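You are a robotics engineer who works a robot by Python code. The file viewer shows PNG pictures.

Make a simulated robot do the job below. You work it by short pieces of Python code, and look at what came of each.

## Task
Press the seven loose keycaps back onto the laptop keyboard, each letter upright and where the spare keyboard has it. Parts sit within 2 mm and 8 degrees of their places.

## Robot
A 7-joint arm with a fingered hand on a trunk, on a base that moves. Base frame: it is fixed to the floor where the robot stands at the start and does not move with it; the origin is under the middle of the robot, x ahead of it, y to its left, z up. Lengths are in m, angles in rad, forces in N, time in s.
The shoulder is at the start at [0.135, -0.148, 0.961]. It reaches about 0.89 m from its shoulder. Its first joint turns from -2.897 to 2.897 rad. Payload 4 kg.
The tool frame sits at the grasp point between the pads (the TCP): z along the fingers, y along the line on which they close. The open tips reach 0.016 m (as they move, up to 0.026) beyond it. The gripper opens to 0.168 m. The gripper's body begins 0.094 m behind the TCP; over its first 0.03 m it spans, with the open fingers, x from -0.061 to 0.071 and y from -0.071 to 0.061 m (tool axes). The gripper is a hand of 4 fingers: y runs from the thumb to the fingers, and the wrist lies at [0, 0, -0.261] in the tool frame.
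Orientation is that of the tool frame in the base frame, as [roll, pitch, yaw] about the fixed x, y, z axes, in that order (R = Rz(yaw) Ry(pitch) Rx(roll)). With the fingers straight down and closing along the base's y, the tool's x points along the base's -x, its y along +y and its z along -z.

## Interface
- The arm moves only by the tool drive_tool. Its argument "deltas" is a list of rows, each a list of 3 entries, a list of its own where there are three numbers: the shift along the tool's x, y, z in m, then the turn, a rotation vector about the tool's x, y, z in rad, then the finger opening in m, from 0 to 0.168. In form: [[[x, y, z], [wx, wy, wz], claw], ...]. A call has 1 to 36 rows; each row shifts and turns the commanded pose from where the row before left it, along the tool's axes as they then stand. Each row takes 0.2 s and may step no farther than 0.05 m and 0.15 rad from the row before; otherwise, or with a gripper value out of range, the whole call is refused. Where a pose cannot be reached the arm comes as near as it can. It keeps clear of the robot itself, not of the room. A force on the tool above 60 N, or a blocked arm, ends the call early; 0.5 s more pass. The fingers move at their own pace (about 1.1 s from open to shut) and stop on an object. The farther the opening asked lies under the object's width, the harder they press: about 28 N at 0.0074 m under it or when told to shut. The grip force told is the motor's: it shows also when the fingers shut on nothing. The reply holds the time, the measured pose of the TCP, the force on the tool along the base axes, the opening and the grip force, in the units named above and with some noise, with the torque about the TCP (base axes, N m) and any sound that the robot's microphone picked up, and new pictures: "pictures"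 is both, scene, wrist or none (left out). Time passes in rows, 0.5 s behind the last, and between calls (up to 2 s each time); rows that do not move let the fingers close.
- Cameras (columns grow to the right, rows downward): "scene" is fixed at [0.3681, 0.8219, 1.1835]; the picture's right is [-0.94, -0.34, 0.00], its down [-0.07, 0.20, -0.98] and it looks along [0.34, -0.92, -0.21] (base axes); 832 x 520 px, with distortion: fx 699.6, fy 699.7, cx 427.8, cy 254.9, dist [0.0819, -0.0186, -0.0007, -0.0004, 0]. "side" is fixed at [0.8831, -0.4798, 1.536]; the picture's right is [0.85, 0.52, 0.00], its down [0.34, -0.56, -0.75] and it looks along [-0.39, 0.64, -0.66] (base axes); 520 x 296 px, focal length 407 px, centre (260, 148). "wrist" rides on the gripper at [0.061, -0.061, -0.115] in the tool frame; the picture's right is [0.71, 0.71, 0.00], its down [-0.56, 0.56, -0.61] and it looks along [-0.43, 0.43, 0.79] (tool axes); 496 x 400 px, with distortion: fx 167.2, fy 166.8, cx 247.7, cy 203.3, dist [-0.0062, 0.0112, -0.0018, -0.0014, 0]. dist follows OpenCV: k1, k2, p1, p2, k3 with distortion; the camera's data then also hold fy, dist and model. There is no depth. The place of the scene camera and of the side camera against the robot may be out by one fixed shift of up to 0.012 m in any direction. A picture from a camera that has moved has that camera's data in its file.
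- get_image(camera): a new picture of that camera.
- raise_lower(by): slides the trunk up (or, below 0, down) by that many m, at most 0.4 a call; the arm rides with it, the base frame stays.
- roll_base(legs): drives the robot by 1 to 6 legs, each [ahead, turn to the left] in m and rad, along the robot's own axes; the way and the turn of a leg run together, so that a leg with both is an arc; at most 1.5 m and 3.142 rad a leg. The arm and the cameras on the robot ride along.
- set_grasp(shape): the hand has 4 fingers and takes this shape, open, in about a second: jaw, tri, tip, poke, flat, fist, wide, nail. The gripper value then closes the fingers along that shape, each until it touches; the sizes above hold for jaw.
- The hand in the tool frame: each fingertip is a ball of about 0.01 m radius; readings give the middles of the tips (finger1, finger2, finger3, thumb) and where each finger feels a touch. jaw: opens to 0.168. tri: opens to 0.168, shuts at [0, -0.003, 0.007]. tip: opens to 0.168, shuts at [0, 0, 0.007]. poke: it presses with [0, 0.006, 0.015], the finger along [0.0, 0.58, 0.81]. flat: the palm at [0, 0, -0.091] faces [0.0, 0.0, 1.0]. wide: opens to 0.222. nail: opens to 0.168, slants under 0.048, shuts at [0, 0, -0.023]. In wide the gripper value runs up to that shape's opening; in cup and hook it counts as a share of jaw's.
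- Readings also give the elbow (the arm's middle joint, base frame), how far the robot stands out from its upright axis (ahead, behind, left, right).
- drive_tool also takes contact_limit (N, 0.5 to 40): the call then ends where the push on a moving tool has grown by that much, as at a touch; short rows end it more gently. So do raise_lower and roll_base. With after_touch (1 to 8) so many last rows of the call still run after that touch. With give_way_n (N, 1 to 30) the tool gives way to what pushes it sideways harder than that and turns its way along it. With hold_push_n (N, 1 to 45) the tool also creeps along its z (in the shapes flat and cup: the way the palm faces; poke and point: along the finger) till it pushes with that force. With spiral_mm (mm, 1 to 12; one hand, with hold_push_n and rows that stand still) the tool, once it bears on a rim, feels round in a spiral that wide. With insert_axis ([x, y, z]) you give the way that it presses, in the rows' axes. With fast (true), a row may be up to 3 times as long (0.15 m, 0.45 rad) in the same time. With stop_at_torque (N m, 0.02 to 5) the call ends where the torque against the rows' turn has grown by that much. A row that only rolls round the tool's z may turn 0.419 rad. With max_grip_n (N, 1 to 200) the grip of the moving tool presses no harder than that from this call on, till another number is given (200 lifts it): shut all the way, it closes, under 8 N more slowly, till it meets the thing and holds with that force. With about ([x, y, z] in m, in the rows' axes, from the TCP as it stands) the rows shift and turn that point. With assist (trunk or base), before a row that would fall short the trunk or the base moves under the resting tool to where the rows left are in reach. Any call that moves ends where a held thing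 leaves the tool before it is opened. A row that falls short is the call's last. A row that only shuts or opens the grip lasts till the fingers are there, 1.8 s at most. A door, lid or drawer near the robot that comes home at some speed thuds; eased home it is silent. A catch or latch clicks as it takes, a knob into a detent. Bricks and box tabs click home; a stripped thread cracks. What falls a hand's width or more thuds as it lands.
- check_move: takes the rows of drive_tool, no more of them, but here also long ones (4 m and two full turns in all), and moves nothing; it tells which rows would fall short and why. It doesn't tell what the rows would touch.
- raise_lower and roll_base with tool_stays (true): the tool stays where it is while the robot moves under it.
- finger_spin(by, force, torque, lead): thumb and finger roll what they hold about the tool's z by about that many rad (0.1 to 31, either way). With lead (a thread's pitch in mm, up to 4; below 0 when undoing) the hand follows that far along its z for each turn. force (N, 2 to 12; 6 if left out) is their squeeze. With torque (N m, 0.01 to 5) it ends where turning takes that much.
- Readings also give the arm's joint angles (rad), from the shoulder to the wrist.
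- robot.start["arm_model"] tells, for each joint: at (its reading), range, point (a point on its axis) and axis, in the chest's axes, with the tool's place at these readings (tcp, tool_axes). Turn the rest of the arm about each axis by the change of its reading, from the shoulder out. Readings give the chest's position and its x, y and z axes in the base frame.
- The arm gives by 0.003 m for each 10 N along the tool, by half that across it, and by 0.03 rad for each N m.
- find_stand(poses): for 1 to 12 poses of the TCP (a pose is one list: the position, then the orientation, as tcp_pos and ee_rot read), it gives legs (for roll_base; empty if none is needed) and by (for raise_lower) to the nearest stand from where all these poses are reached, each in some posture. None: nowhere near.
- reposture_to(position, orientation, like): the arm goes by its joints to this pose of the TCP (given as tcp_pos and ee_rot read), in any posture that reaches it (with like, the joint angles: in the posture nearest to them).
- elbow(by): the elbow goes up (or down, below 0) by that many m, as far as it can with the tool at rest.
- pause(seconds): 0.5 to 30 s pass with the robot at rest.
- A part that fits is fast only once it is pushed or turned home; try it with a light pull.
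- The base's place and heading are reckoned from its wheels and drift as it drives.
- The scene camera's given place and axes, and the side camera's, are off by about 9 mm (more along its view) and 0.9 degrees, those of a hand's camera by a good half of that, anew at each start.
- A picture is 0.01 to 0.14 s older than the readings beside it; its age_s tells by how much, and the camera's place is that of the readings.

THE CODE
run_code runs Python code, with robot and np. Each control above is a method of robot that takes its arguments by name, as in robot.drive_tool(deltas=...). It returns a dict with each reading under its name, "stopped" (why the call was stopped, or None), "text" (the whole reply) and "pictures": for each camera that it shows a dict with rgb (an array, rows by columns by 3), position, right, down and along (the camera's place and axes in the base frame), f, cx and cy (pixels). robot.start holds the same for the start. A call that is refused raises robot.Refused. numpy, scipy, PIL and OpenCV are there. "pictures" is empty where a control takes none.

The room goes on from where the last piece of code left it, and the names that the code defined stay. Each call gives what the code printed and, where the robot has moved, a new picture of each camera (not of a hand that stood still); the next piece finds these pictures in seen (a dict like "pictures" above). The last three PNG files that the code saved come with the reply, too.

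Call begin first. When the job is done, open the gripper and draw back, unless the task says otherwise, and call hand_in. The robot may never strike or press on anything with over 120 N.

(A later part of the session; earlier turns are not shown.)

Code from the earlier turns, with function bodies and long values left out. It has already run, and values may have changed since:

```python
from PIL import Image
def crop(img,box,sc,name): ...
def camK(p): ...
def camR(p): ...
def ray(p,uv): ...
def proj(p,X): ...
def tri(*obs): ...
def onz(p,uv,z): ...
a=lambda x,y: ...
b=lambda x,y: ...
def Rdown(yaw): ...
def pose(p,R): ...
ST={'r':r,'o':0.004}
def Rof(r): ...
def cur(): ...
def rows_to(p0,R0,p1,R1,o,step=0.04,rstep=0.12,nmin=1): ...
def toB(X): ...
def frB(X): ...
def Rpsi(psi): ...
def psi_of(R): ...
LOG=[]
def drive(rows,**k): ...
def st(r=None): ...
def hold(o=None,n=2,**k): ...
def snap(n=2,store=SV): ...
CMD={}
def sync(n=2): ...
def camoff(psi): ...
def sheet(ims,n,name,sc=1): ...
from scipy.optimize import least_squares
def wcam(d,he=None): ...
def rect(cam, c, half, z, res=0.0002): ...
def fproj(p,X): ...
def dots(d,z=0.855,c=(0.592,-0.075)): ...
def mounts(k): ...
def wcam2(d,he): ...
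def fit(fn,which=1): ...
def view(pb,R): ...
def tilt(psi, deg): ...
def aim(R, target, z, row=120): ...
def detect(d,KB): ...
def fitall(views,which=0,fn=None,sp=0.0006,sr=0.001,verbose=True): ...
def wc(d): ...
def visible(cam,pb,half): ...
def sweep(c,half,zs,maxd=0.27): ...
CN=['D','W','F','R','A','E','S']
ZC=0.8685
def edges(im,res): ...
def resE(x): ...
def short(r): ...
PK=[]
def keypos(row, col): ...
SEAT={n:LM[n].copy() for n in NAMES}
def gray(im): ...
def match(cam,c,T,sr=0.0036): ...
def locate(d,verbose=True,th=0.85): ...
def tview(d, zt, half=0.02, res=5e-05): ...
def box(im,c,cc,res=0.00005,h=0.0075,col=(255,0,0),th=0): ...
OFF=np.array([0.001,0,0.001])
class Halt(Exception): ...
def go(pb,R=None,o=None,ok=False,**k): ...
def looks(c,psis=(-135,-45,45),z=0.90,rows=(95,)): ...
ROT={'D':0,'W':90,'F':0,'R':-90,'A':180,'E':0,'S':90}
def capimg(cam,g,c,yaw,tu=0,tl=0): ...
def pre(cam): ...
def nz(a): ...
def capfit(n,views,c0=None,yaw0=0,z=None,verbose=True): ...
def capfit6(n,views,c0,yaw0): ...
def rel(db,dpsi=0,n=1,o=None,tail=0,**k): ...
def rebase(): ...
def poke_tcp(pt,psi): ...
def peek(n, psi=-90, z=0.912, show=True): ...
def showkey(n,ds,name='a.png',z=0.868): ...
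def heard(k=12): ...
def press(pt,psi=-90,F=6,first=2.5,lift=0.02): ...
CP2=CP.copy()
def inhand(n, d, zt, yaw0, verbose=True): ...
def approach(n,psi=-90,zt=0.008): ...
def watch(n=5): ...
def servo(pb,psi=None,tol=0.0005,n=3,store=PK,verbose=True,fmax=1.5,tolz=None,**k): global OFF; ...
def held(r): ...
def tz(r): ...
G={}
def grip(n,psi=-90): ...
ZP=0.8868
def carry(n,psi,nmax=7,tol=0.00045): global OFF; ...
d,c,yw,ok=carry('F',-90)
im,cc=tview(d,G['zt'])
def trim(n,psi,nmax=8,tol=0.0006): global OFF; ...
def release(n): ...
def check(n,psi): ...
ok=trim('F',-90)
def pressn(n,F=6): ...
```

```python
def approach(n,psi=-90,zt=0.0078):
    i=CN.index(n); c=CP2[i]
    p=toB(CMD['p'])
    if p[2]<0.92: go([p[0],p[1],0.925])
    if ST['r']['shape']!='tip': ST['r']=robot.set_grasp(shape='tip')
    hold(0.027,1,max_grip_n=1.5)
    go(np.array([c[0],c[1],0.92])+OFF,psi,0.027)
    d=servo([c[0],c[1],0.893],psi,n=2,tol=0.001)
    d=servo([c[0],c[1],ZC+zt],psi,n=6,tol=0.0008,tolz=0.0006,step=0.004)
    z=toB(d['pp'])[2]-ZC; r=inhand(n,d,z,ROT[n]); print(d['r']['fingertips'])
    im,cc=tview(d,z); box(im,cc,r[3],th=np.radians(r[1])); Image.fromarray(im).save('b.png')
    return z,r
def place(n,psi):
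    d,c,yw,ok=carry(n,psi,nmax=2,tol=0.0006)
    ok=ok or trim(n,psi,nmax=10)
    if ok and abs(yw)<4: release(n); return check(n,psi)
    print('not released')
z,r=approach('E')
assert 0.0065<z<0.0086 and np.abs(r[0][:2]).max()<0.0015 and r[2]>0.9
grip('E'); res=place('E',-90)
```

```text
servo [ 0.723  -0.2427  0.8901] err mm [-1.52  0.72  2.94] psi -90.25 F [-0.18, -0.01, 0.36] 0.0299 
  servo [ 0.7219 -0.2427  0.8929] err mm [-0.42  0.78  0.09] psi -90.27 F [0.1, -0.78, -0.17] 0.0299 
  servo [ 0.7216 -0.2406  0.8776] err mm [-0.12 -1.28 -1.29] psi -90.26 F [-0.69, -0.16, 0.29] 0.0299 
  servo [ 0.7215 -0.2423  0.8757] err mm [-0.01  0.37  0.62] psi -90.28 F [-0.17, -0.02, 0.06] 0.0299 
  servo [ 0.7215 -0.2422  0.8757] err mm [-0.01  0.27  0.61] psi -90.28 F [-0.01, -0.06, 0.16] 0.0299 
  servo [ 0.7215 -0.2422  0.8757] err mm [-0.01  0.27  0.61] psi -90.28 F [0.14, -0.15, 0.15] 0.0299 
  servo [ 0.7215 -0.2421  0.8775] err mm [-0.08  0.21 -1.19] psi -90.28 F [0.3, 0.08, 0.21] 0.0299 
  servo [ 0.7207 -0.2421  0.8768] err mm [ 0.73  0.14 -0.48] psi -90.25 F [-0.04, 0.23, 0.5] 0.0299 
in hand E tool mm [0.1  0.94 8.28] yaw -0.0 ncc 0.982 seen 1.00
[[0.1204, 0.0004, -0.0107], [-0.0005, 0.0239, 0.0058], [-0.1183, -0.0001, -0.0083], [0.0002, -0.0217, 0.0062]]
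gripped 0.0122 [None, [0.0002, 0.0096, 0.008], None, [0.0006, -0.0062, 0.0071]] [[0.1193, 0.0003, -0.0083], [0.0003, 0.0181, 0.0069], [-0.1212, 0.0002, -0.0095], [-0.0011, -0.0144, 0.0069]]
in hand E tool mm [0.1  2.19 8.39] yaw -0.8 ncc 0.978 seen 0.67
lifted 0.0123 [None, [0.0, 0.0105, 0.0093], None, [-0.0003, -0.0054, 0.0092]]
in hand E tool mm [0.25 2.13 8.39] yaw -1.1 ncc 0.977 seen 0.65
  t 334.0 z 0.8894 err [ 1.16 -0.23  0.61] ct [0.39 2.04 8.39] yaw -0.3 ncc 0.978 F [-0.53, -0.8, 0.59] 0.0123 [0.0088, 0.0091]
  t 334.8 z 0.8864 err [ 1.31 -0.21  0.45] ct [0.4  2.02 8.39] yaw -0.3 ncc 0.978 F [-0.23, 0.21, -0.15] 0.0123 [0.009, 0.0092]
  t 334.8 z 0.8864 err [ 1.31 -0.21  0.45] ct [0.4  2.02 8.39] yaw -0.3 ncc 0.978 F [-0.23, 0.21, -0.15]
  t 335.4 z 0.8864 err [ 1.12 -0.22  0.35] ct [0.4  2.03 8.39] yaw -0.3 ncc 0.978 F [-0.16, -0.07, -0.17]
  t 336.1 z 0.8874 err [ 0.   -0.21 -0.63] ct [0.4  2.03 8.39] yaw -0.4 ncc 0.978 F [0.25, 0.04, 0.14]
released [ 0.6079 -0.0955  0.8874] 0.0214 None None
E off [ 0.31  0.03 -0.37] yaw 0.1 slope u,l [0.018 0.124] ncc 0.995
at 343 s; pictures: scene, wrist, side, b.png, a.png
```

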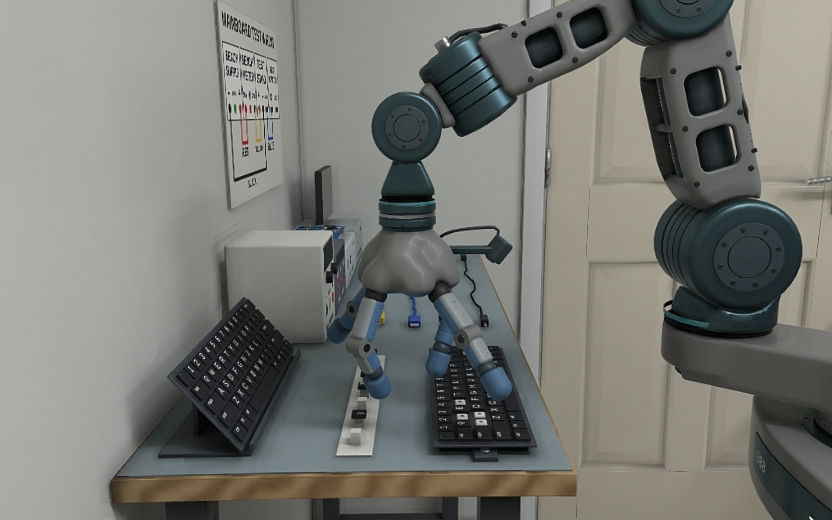

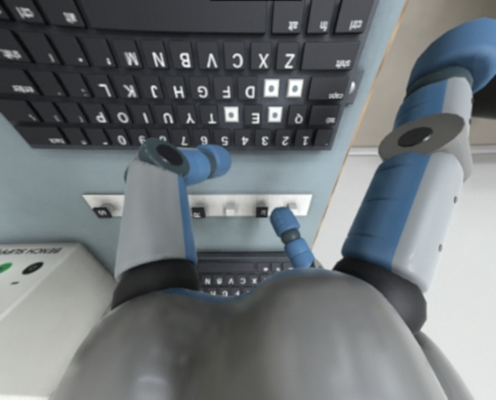

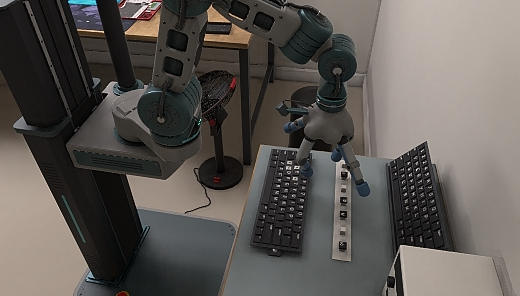

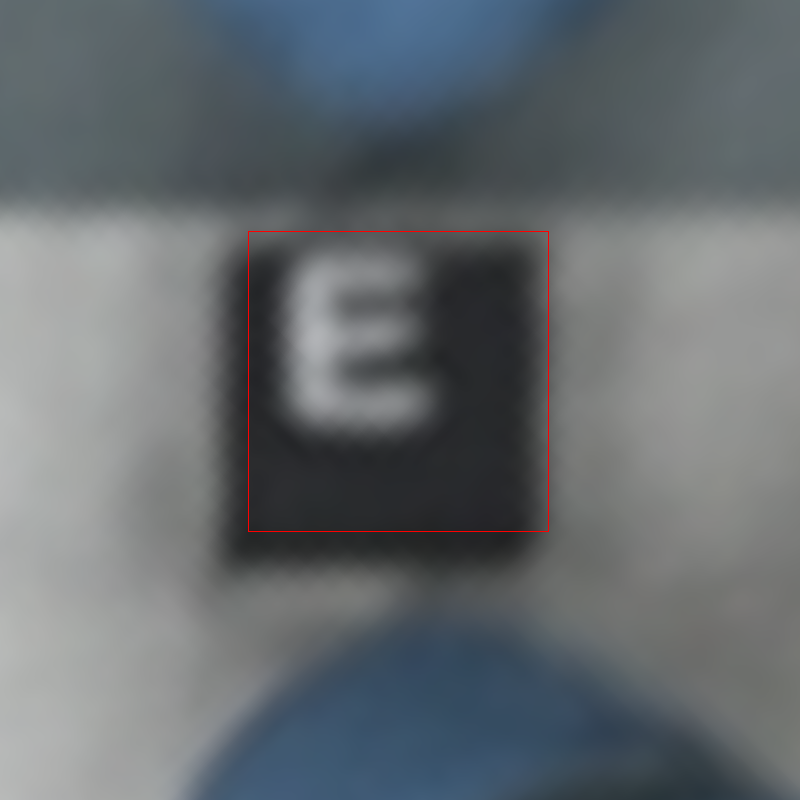

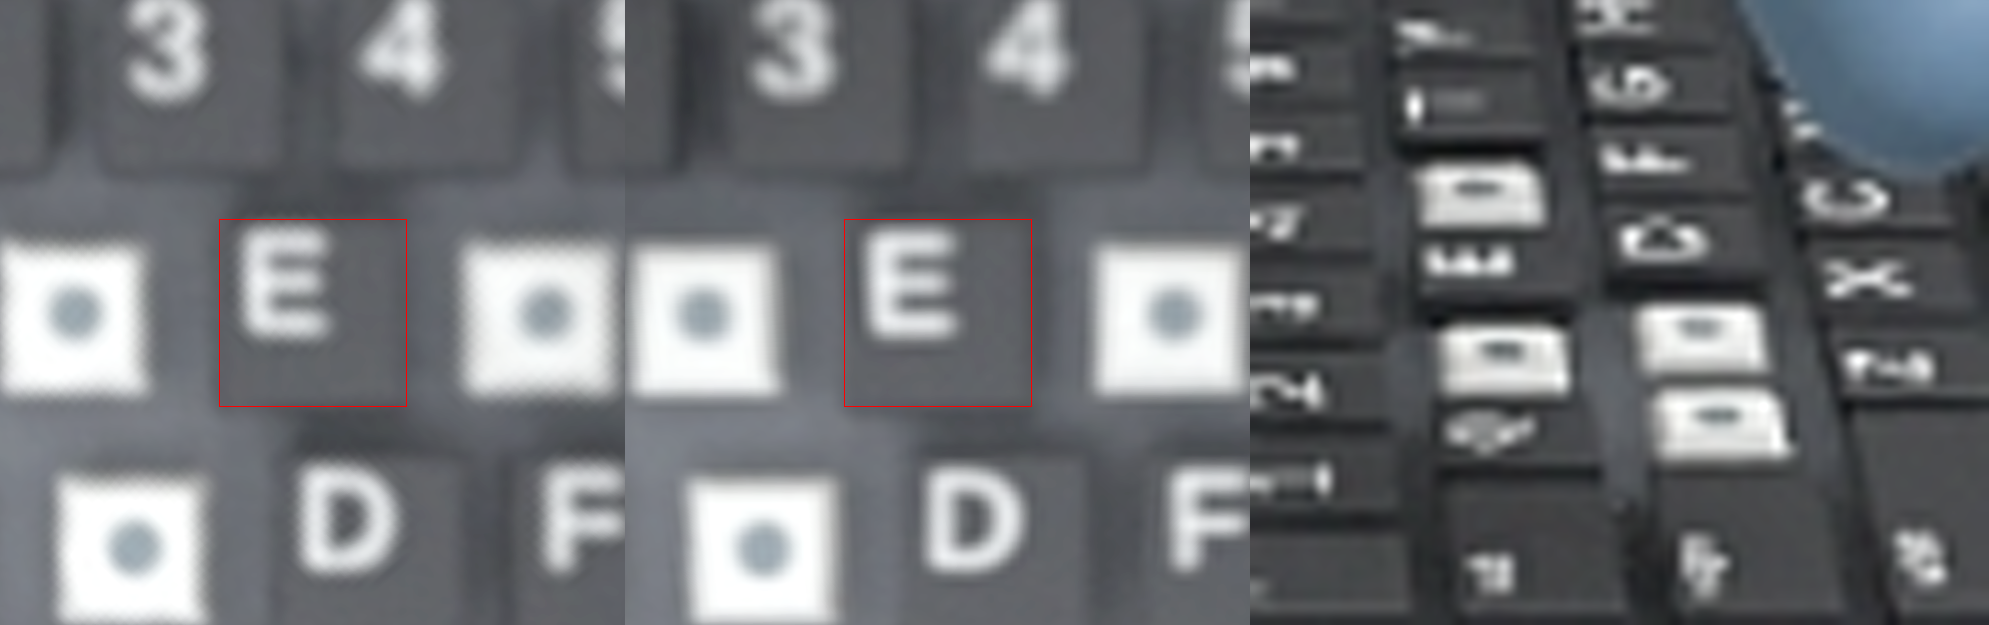

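```python
pressn('E')
z,r=approach('R')
assert 0.0065<z<0.0086 and np.abs(r[0][:2]).max()<0.0015 and r[2]>0.9
grip('R'); res=place('R',0)
```

```text
STOPPED stopped in row 14: the force on the tool changed by as much as was asked; the commanded pose now lies on the row's line, as far along as the tool got []
  push 2.5 [ 0.6109 -0.0963  0.8855] [0.31, 0.28, 1.86] [None, None, None, [0.0002, -0.0003, 0.0169]] None
  push 6 [ 0.6107 -0.0964  0.8856] [-0.47, -0.36, 5.24] [None, None, None, [0.0007, -0.0007, 0.0174]] None
heard [(353.0, 'snap')]
E off [ 0.32 -0.11 -0.39] yaw -0.2 slope u,l [0.059 0.014] ncc 0.992
  servo [ 0.7204 -0.1618  0.8921] err mm [ 1.04 -0.3   0.88] psi -90.06 F [0.04, -0.28, -0.17] 0.0294 
  servo [ 0.7214 -0.1618  0.8933] err mm [ 0.07 -0.25 -0.32] psi -90.06 F [0.01, -0.22, -0.43] 0.0294 
  servo [ 0.7224 -0.1628  0.8767] err mm [-0.93  0.69 -0.43] psi -90.07 F [0.69, -0.1, -0.54] 0.0294 
  servo [ 0.7224 -0.1628  0.8768] err mm [-0.97  0.69 -0.52] psi -90.07 F [0.0, 0.21, 0.29] 0.0294 
  servo [ 0.7215 -0.1608  0.8757] err mm [-0.11 -1.29  0.63] psi -90.08 F [0.11, 0.52, -0.16] 0.0294 
  servo [ 0.7215 -0.1628  0.8756] err mm [-0.08  0.75  0.68] psi -90.07 F [0.36, 0.16, -0.17] 0.0294 
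  servo [ 0.7206 -0.1628  0.8765] err mm [ 0.83  0.75 -0.19] psi -90.07 F [-0.01, 0.16, -0.23] 0.0294 
  servo [ 0.7215 -0.1619  0.8753] err mm [-0.07 -0.17  0.95] psi -90.08 F [-0.41, 0.27, 0.47] 0.0294 
in hand R tool mm [-0.03 -0.11  6.85] yaw -88.9 ncc 0.977 seen 1.00
[[0.1178, 0.0005, -0.0082], [0.0003, 0.0217, 0.0058], [-0.12, 0.0005, -0.0092], [0.0, -0.0224, 0.0063]]
gripped 0.0139 [None, [0.0002, 0.0075, 0.0072], None, [-0.0008, -0.0065, 0.0068]] [[0.1204, -0.0007, -0.0087], [-0.0002, 0.0168, 0.0069], [-0.12, 0.0005, -0.0092], [0.0006, -0.0144, 0.0065]]
in hand R tool mm [-0.07  0.55  6.86] yaw -88.5 ncc 0.977 seen 0.70
lifted 0.0132 [None, [0.0006, 0.0088, 0.0071], None, [-0.0003, -0.0074, 0.0079]]
in hand R tool mm [0.1  0.27 6.86] yaw -90.0 ncc 0.978 seen 0.73
  t 381.6 z 0.8892 err [0.5  0.5  0.76] ct [0.04 0.33 6.86] yaw 0.0 ncc 0.977 F [-0.14, 0.09, -0.44] 0.0132 [0.0064, 0.0084]
  t 382.4 z 0.8872 err [ 0.38  0.56 -0.41] ct [0.03 0.33 6.86] yaw -0.0 ncc 0.978 F [-0.65, 0.02, -0.4] 0.0132 [0.0071, 0.0081]
released [ 0.6096 -0.1152  0.8872] 0.0205 None None
R off [0.53 3.22 0.46] yaw -0.4 slope u,l [ 0.121 -0.166] ncc 0.978
at 390 s; pictures: scene, wrist, side, b.png, a.png
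```

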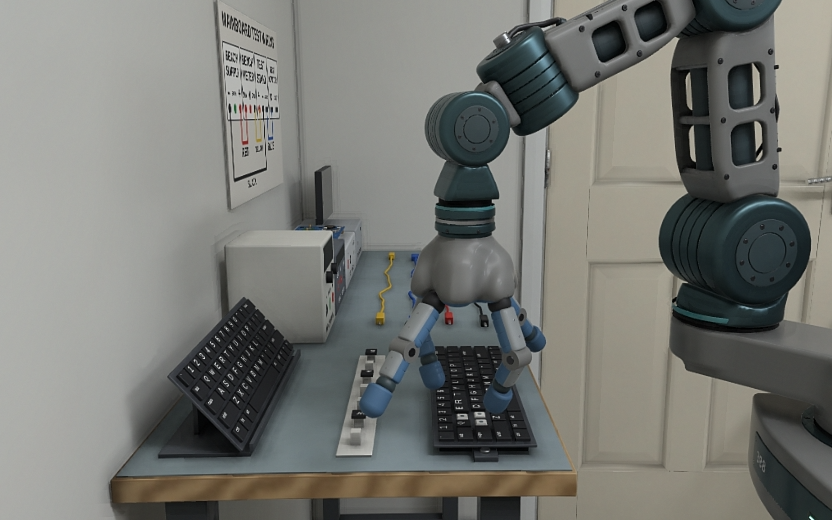

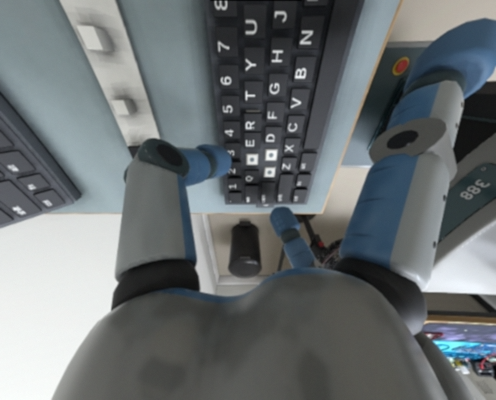

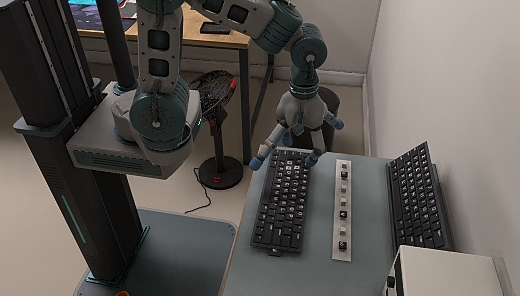

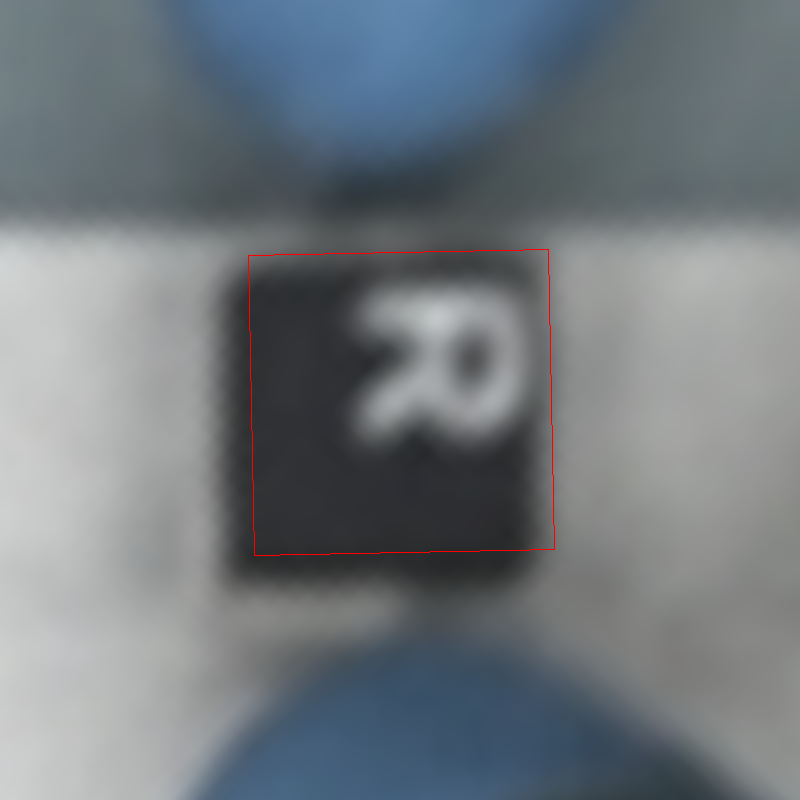

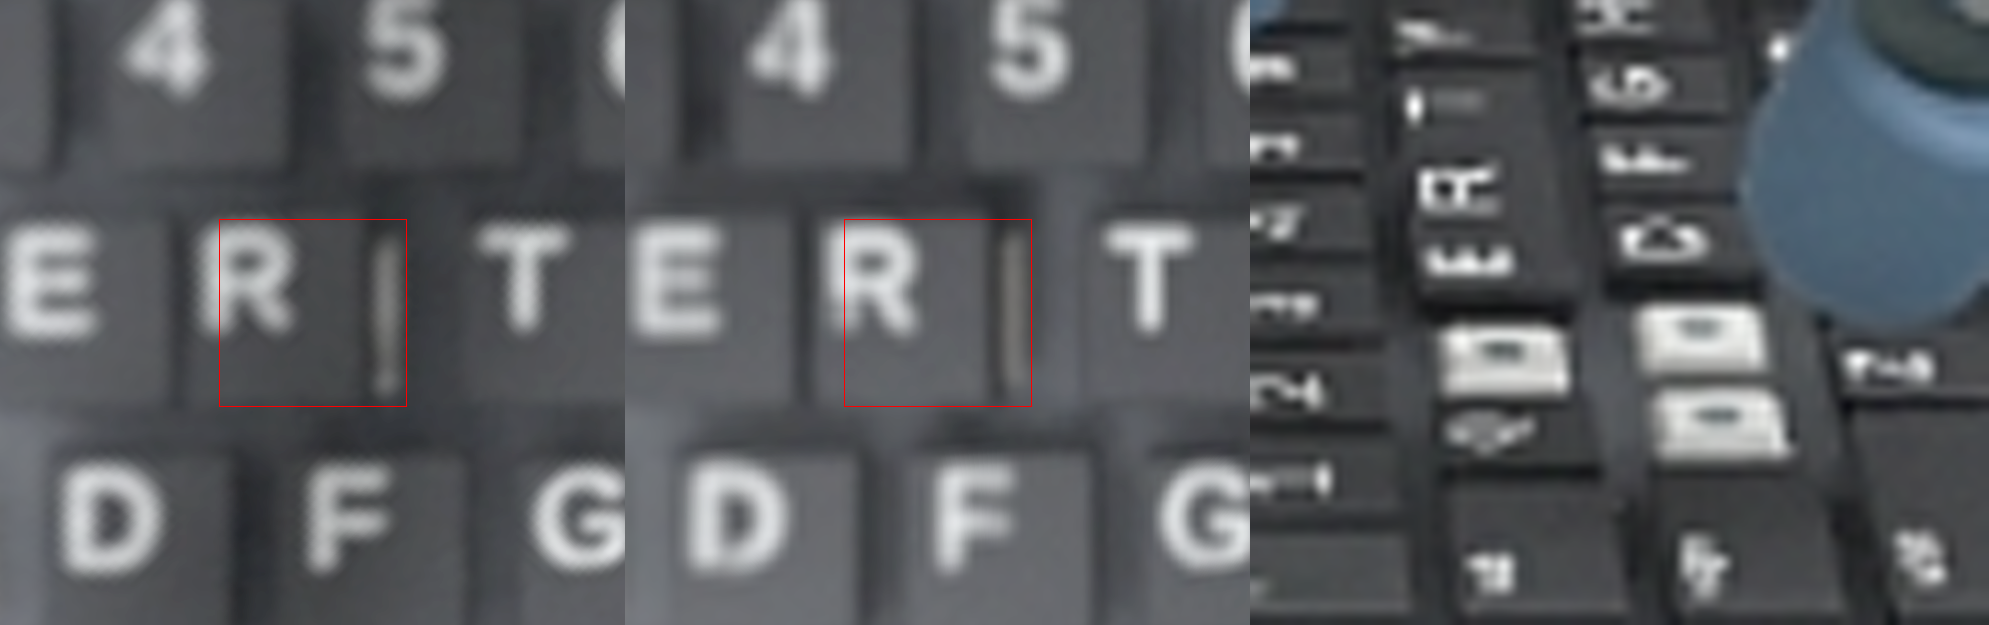

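```python
def drag(n,c,psi=-90,extra=0.0005,F=2):
    p=toB(CMD['p']); go([p[0],p[1],max(p[2],0.92)])
    if ST['r']['shape']!='poke': ST['r']=robot.set_grasp(shape='poke'); hold(0.0,1,max_grip_n=200)
    n0=len(LOG)
    go(poke_tcp(c+[0,0,0.02],psi)+OFF,psi)
    d=servo(poke_tcp(c+[0,0,0.006],psi),psi,n=3,tol=0.0008)
    r=go(toB(CMD['p'])-[0,0,0.009],step=0.0004,contact_limit=1.2,ok=True); st()
    r=hold(n=3,hold_push_n=F,insert_axis=[0,0,1]); st()
    v=SEAT[n]-c; v[2]=0; L=np.linalg.norm(v); k=int(np.ceil((L+extra)/0.0013))
    for i in range(k):
        r=rel(v/L*(L+extra)/k,0,n=3,tail=2,hold_push_n=F,insert_axis=[0,0,1]); st()
        if r.get('heard'): break
    r=rel([0,0,0.02],n=5); rebase(); print('heard',heard(len(LOG)-n0))
    ds=[peek(n,-90),peek(n,-45)]; cc,y,ncc=capfit(n,ds,verbose=False); out=capfit6(n,ds,cc,y); showkey(n,ds); return out
res=drag('R',res[0].copy())
```

```text
servo [ 0.6103 -0.1109  0.8932] err mm [ 1.27 -0.19 -1.43] psi -90.04 F [-0.01, -0.31, -0.55] 0.0 
  servo [ 0.6112 -0.1109  0.8931] err mm [ 0.35 -0.15 -1.39] psi -90.03 F [0.11, 0.08, -0.02] 0.0 
  servo [ 0.6123 -0.111   0.8921] err mm [-0.78 -0.14 -0.3 ] psi -90.01 F [-0.27, 0.48, 0.04] 0.0 
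STOPPED stopped in row 18: the force on the tool changed by as much as was asked; the commanded pose now lies on the row's line, as far along as the tool got []
t 403.0 B [ 0.6125 -0.1109  0.8858] psi -90.05 z [ 0.0036  0.002  -1.    ] F [0.4, -0.8, -0.4] op 0.0 g 0.0 stop stopped in row 18: the force on the tool changed by as much as was asked; the commanded pose now lies on the row's line, as far along as the tool got {'touch': [None, None, None, [-0.0046, -0.0015, 0.0176]]}
t 403.7 B [ 0.6114 -0.1107  0.8846] psi -90.05 z [ 0.0036  0.002  -1.    ] F [-0.19, 0.02, 0.47] op 0.0 g 0.2 stop None {'touch': [None, None, None, [-0.0047, -0.0002, 0.0161]]}
t 404.9 B [ 0.611  -0.1118  0.8851] psi -90.05 z [ 0.0036  0.002  -1.    ] F [-0.58, -0.09, 1.79] op 0.0 g 0.0 stop None {'touch': [None, None, None, [-0.0022, 0.0, 0.0177]], 'heard': 'snap'}
heard [(404.9, 'snap')]
R off [ 0.36 -0.01  0.04] yaw 0.6 slope u,l [ 0.058 -0.008] ncc 0.988
at 410 s; pictures: scene, wrist, side, a.png
```

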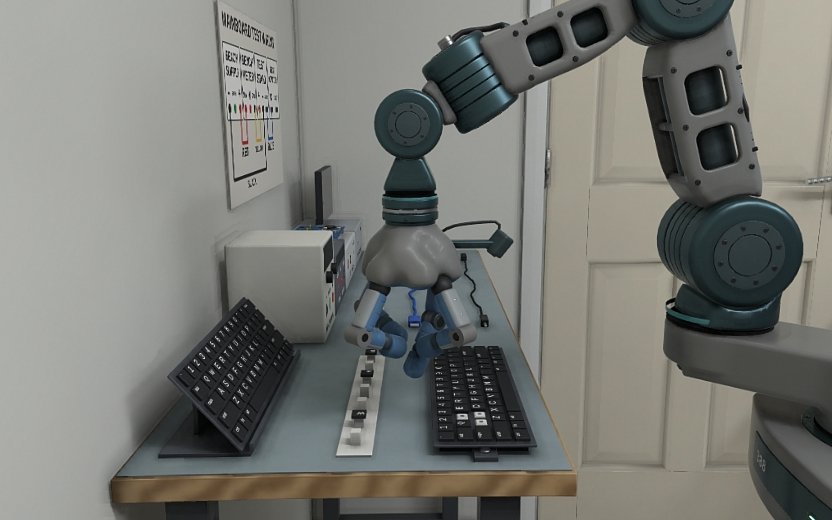

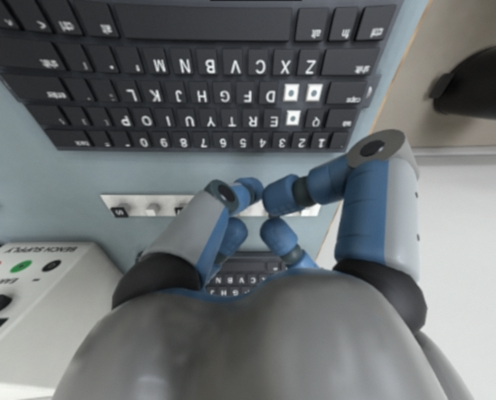

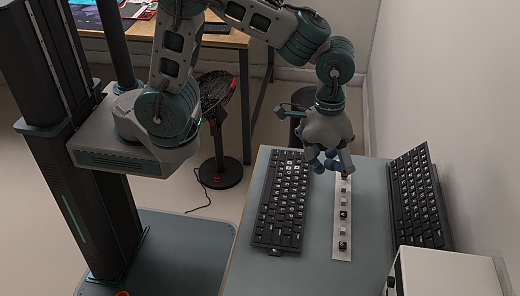

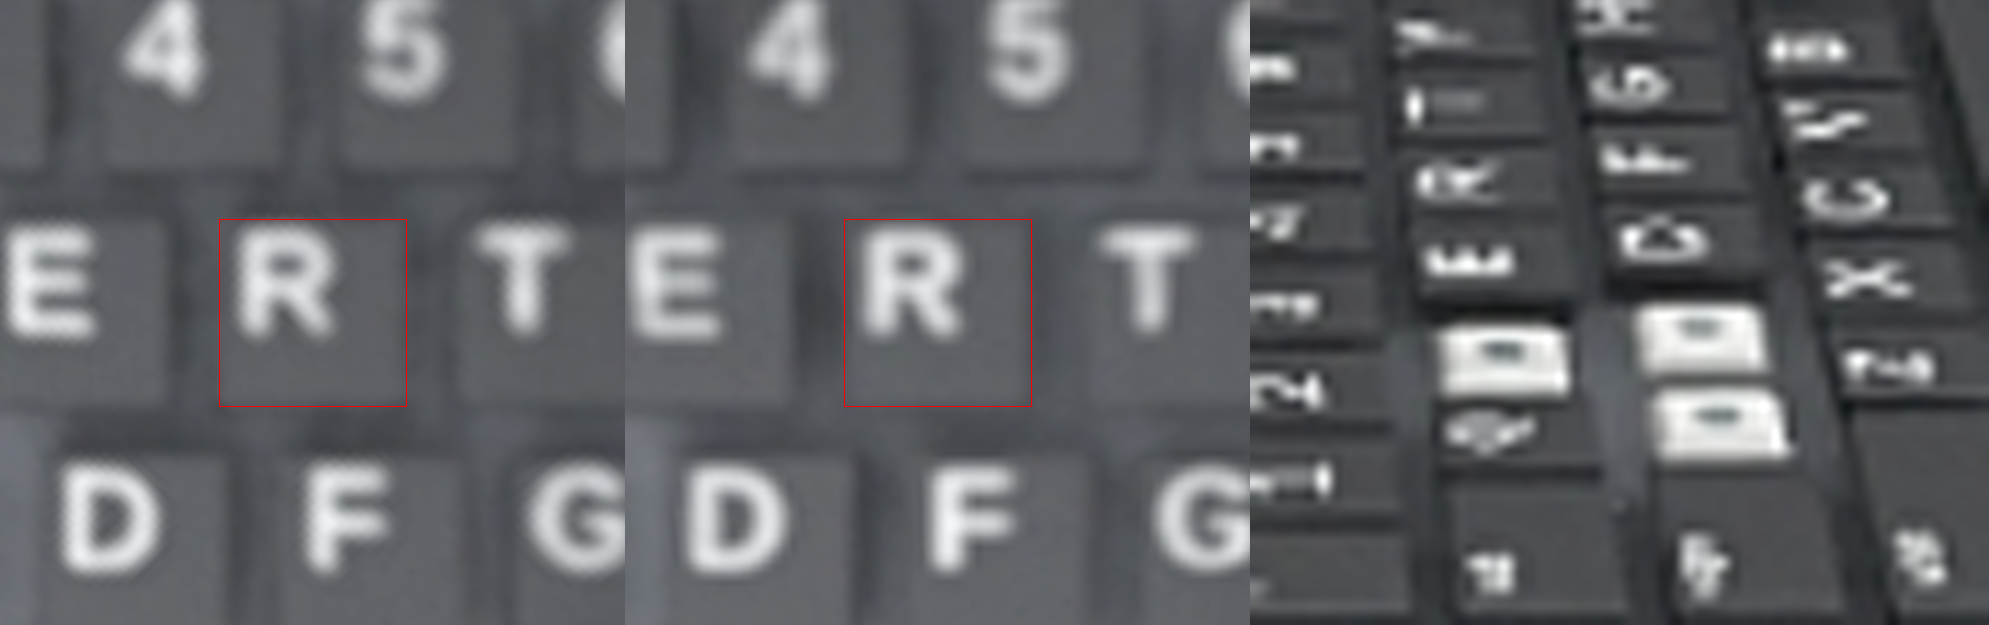

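```python
def approach(n,psi=-90,zt=0.0082):
    i=CN.index(n); c=CP2[i]
    p=toB(CMD['p'])
    if p[2]<0.92: go([p[0],p[1],0.925])
    if ST['r']['shape']!='tip': ST['r']=robot.set_grasp(shape='tip')
    hold(0.027,1,max_grip_n=1.5)
    go(np.array([c[0],c[1],0.92])+OFF,psi,0.027)
    d=servo([c[0],c[1],0.893],psi,n=2,tol=0.001)
    d=servo([c[0],c[1],ZC+zt],psi,n=12,tol=0.001,tolz=0.0005,step=0.004)
    z=toB(d['pp'])[2]-ZC; r=inhand(n,d,z,ROT[n]); print(d['r']['fingertips'])
    im,cc=tview(d,z); box(im,cc,r[3],th=np.radians(r[1])); Image.fromarray(im).save('b.png')
    return z,r
z,r=approach('W')
assert 0.0072<z<0.0088 and np.abs(r[0][:2]).max()<0.0016 and r[2]>0.9
ncc=grip('W')
im,cc=tview(G['d'],G['zt']); box(im,cc,toB(G['d']['pp']+G['d']['RR']@G['ct']),th=np.radians(G['yaw'])); Image.fromarray(im).save('c.png')
assert ncc>0.9
res=place('W',-180)
```

```text
servo [ 0.7241 -0.0815  0.8913] err mm [-2.93 -0.25  1.73] psi -90.17 F [-0.21, -0.19, 0.09] 0.0279 
  servo [ 0.7224 -0.0815  0.8926] err mm [-1.3  -0.25  0.43] psi -90.16 F [0.43, 0.01, -0.15] 0.0279 
  servo [ 0.7204 -0.0801  0.877 ] err mm [ 0.7  -1.64 -0.32] psi -90.16 F [-0.5, -0.22, 0.06] 0.0279 
  servo [ 0.7204 -0.0811  0.8772] err mm [ 0.71 -0.6  -0.47] psi -90.16 F [0.17, 0.39, 0.21] 0.0279 
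in hand W tool mm [-0.43  0.95  8.66] yaw 89.9 ncc 0.982 seen 1.00
[[0.1242, 0.0, -0.0125], [-0.0001, 0.0231, 0.006], [-0.1236, 0.0001, -0.0132], [-0.0001, -0.0224, 0.0074]]
gripped 0.0125 [None, [0.0001, 0.009, 0.0091], None, [-0.0001, -0.0077, 0.0089]] [[0.1181, 0.0004, -0.0078], [-0.0007, 0.0173, 0.006], [-0.1207, -0.0001, -0.0092], [0.0002, -0.0149, 0.0065]]
in hand W tool mm [-0.37  0.95  8.54] yaw 89.9 ncc 0.974 seen 0.66
lifted 0.0125 [None, [0.0, 0.0087, 0.0092], None, [0.0004, -0.0071, 0.0092]]
in hand W tool mm [-0.18  0.72  8.54] yaw 90.7 ncc 0.978 seen 0.64
  t 428.4 z 0.8897 err [-0.12 -0.73  0.29] ct [-0.23  0.71  8.54] yaw 2.5 ncc 0.975 F [-0.25, 0.15, -0.51] 0.0125 [0.0087, 0.0097]
  t 429.2 z 0.8878 err [-0.    0.22 -0.98] ct [-0.24  0.72  8.54] yaw 3.4 ncc 0.969 F [-0.32, 0.18, -0.19] 0.0125 [0.0088, 0.0108]
released [ 0.6103 -0.0758  0.8877] 0.0211 None None
W off [0.22 0.   0.62] yaw -0.7 slope u,l [-0.09  -0.103] ncc 0.993
at 437 s; pictures: scene, wrist, side, b.png, c.png, a.png
```

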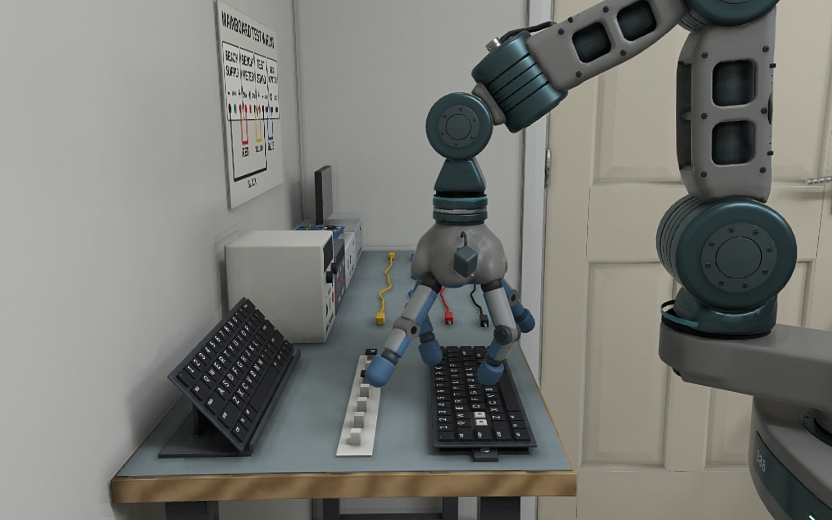

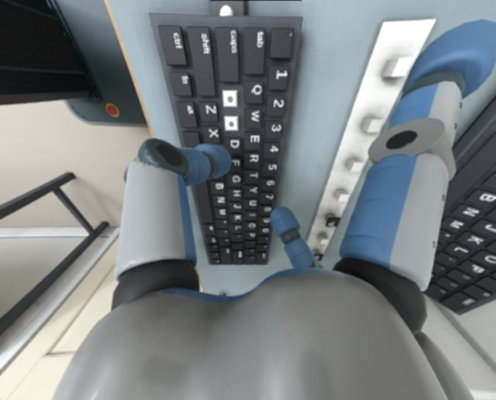

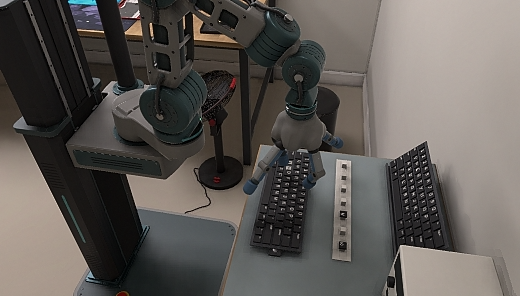

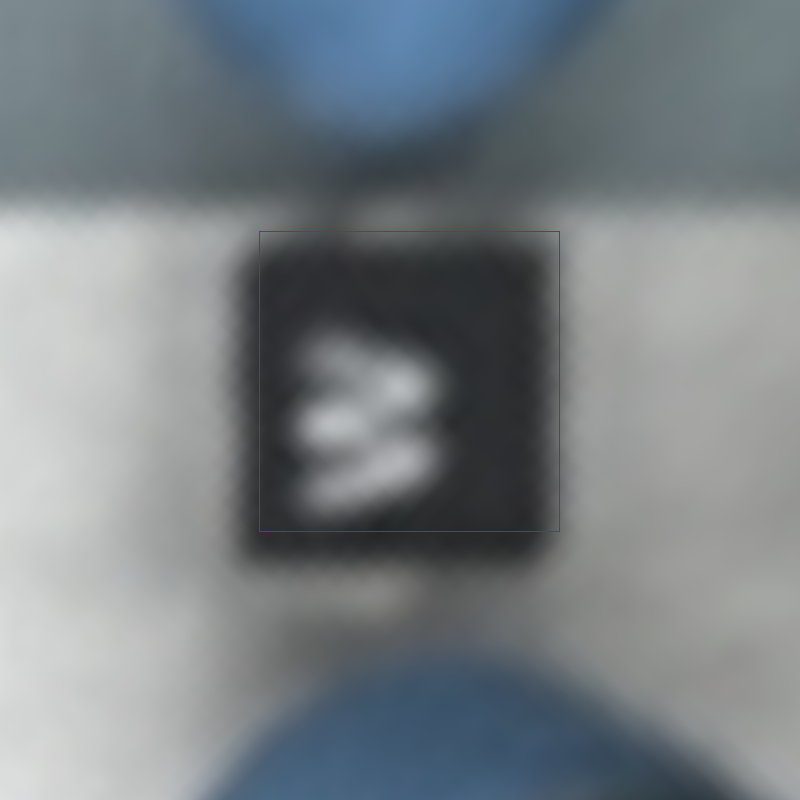

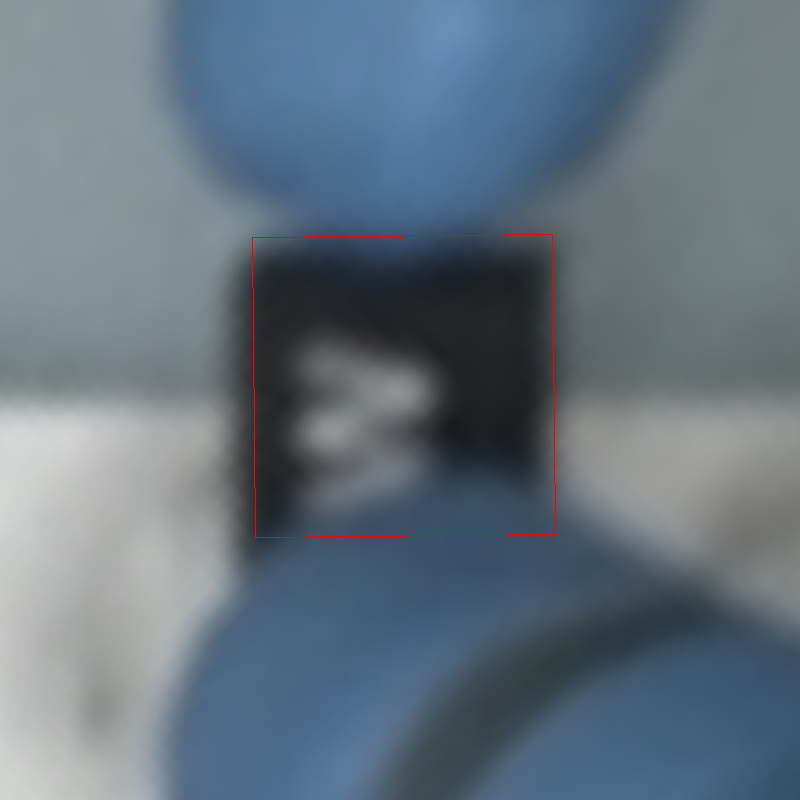

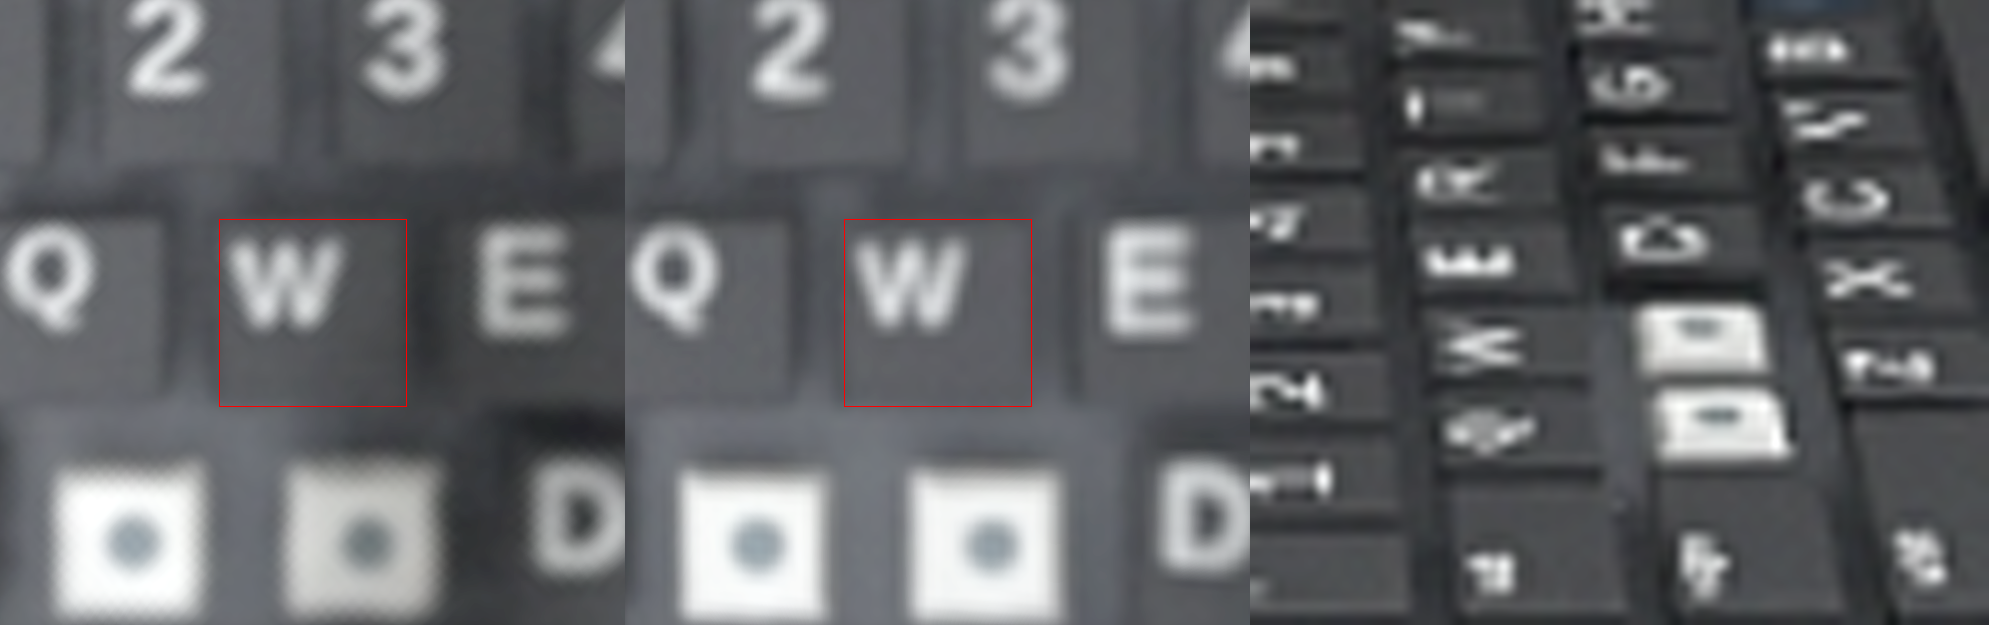

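```python
pressn('W')
z,r=approach('S'); locate(PK[-1]); print(ST['r']['joint angles'])
```

```text
STOPPED stopped in row 14: the force on the tool changed by as much as was asked; the commanded pose now lies on the row's line, as far along as the tool got []
  push 2.5 [ 0.6096 -0.0766  0.8858] [-1.08, 0.19, 2.62] [None, None, None, [0.0003, 0.0, 0.0179]] None
  push 6 [ 0.6108 -0.0785  0.8846] [-1.09, -0.42, 4.67] [None, None, None, [-0.0003, 0.0006, 0.017]] None
heard [(445.7, 'snap')]
W off [ 0.37 -0.15 -0.09] yaw -0.1 slope u,l [-0.036  0.009] ncc 0.991
few landmarks ['0']
  servo [ 0.721  -0.2793  0.8909] err mm [ 0.39 -2.39  2.1 ] psi -90.22 F [0.15, 0.17, 0.25] 0.0304 
few landmarks ['0']
  servo [ 0.7203 -0.2809  0.8937] err mm [ 1.1  -0.84 -0.7 ] psi -90.22 F [-0.47, 0.31, 0.19] 0.0304 
few landmarks []
  servo [ 0.7212 -0.2825  0.8789] err mm [ 0.13  0.82 -2.2 ] psi -90.22 F [-0.16, -0.73, -0.15] 0.0304 
few landmarks []
  servo [ 0.7211 -0.2817  0.8775] err mm [ 0.25  0.02 -0.8 ] psi -90.22 F [-0.16, -0.45, -0.1] 0.0304 
few landmarks []
  servo [ 0.7217 -0.2821  0.877 ] err mm [-0.36  0.37 -0.3 ] psi -90.22 F [-0.27, 0.34, -0.32] 0.0304 
in hand S tool mm [-0.85 -0.75  8.5 ] yaw 89.4 ncc 0.987 seen 1.00
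[[0.1186, -0.0001, -0.0075], [-0.0002, 0.023, 0.0066], [-0.1172, -0.0004, -0.0082], [0.0004, -0.0236, 0.0063]]
few landmarks []
[0.682, -0.3, 0.532, 1.574, 0.0, 1.037, -0.405]
at 465 s; pictures: scene, wrist, side, a.png, b.png
```

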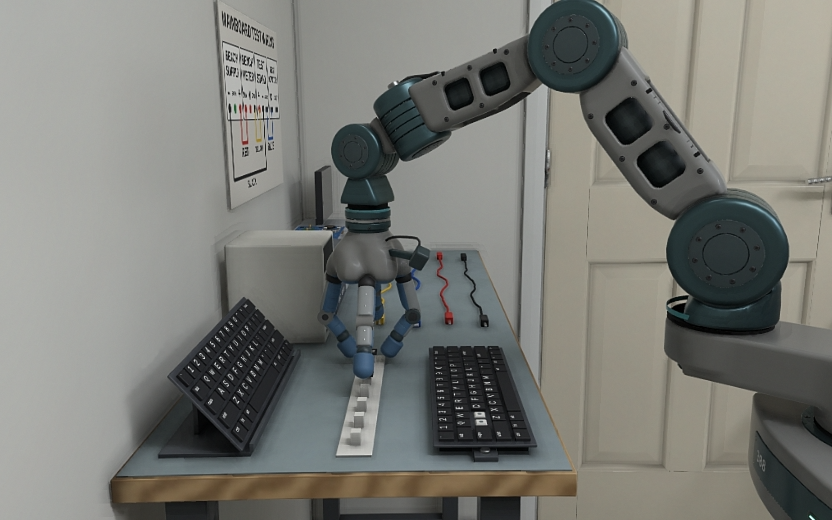

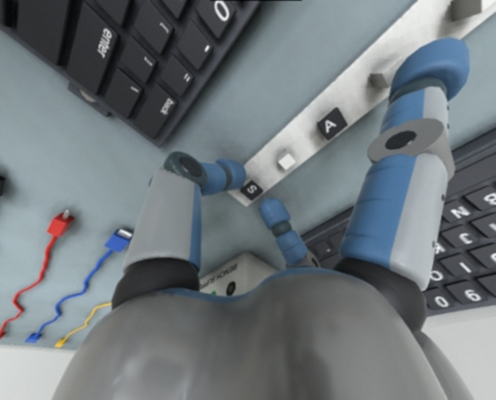

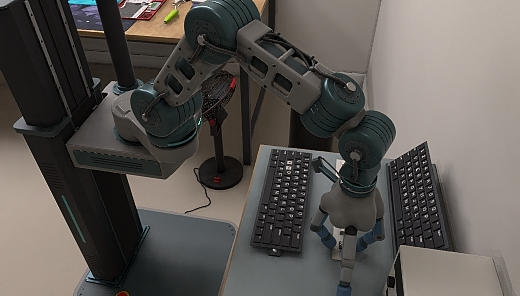

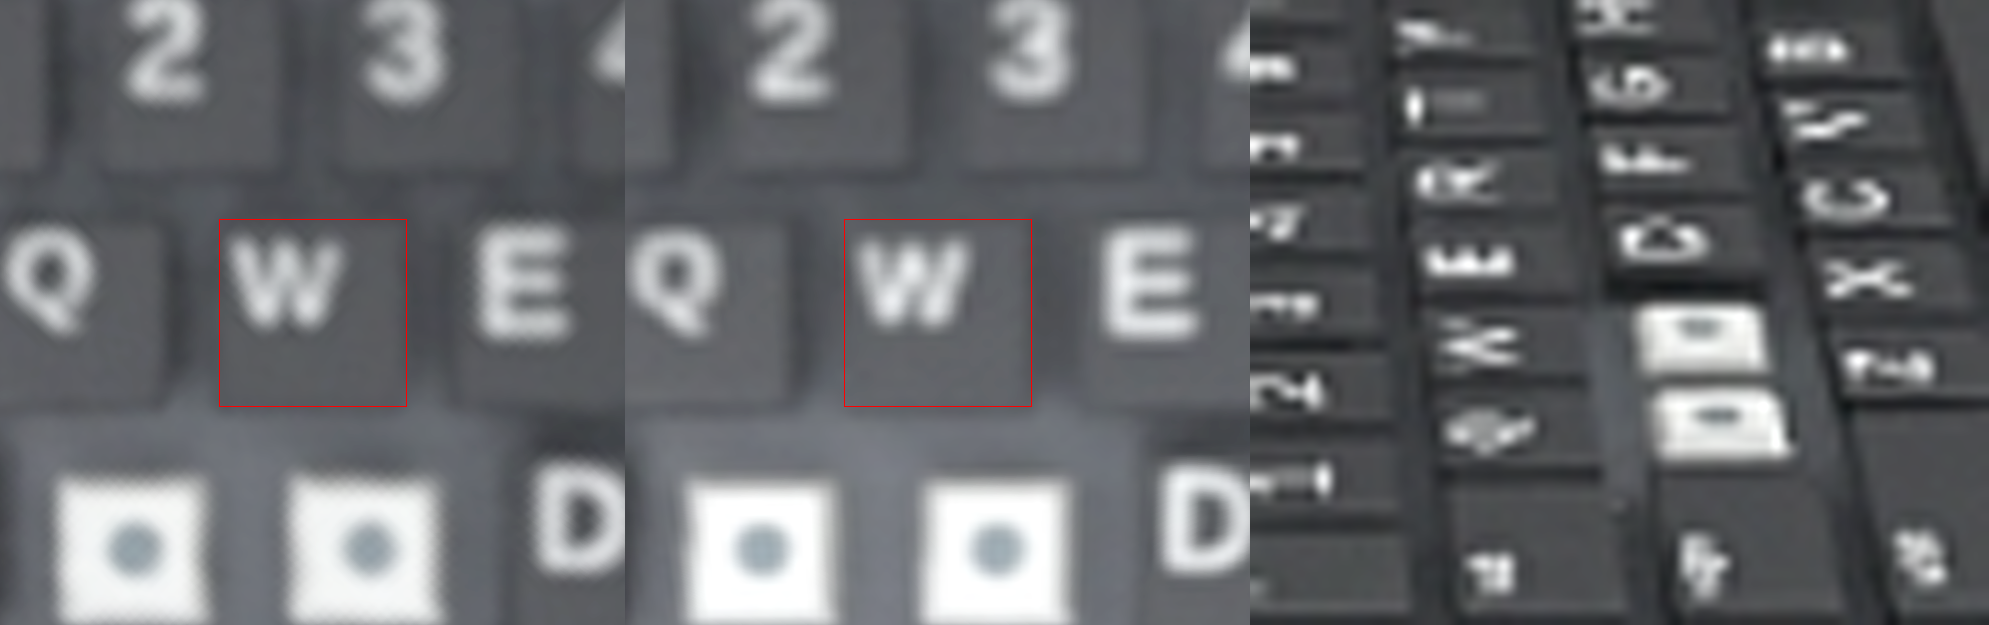

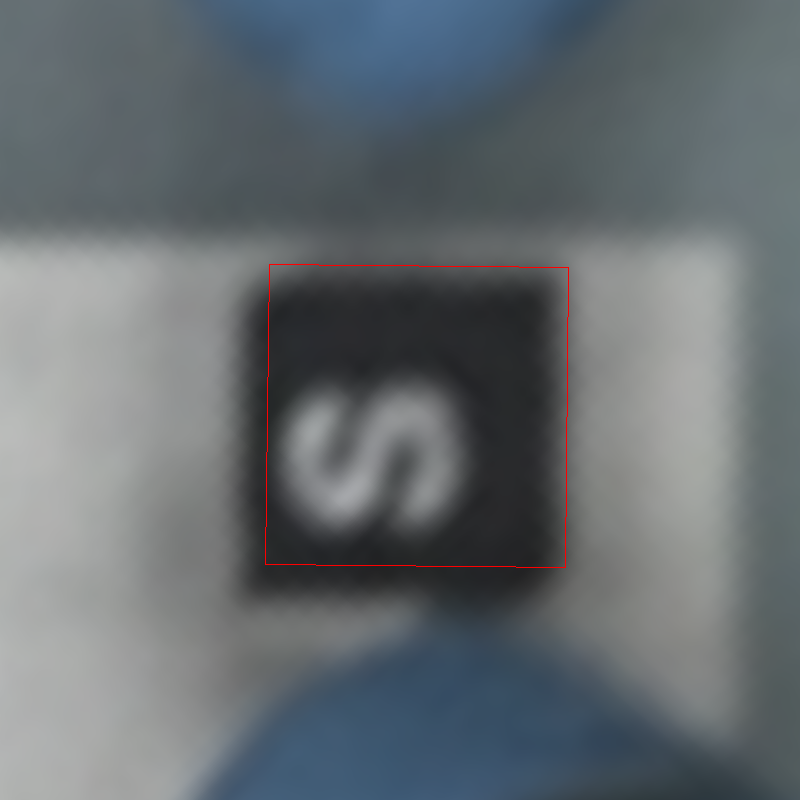

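```python
def loc_caps(d,names):
    d['pp'],d['RR']=d['p'],d['R']; cam=wc(d); X=[];UV=[]
    for n in names:
        c0=CP2[CN.index(n)]; c,y,ncc=capfit(n,[d],c0=c0,yaw0=ROT[n],z=ZC,verbose=False); print(n,np.round((c-c0)*1000,2),round(y,1),round(ncc,3))
        X.append(frB(c0));UV.append(fproj(cam,frB(c))[0])
    f=lambda e:np.r_[(fproj(wcam(dict(d,p=d['p']+e)),np.array(X))-np.array(UV)).ravel()/0.15,e/0.0007]
    q=least_squares(f,np.zeros(3),x_scale=1e-3); d['pp']=d['p']+q.x; print('corr',toB(q.x)*1000,'->',toB(d['pp'])); return toB(d['pp'])
p=loc_caps(PK[-1],['A','S']); print(p[2]-ZC); inhand('S',PK[-1],p[2]-ZC,90)
```

```text
A [-0.57 -0.86  0.  ] 180.0 0.989
S [-0.41 -1.23  0.  ] 89.4 0.981
corr [ 0.7268  0.9476 -0.4484] -> [ 0.7225 -0.2811  0.8766]
0.008051612744215397
in hand S tool mm [-0.66 -0.98  8.05] yaw 89.4 ncc 0.987 seen 1.00
at 465 s; pictures: none, as the robot has not moved
```

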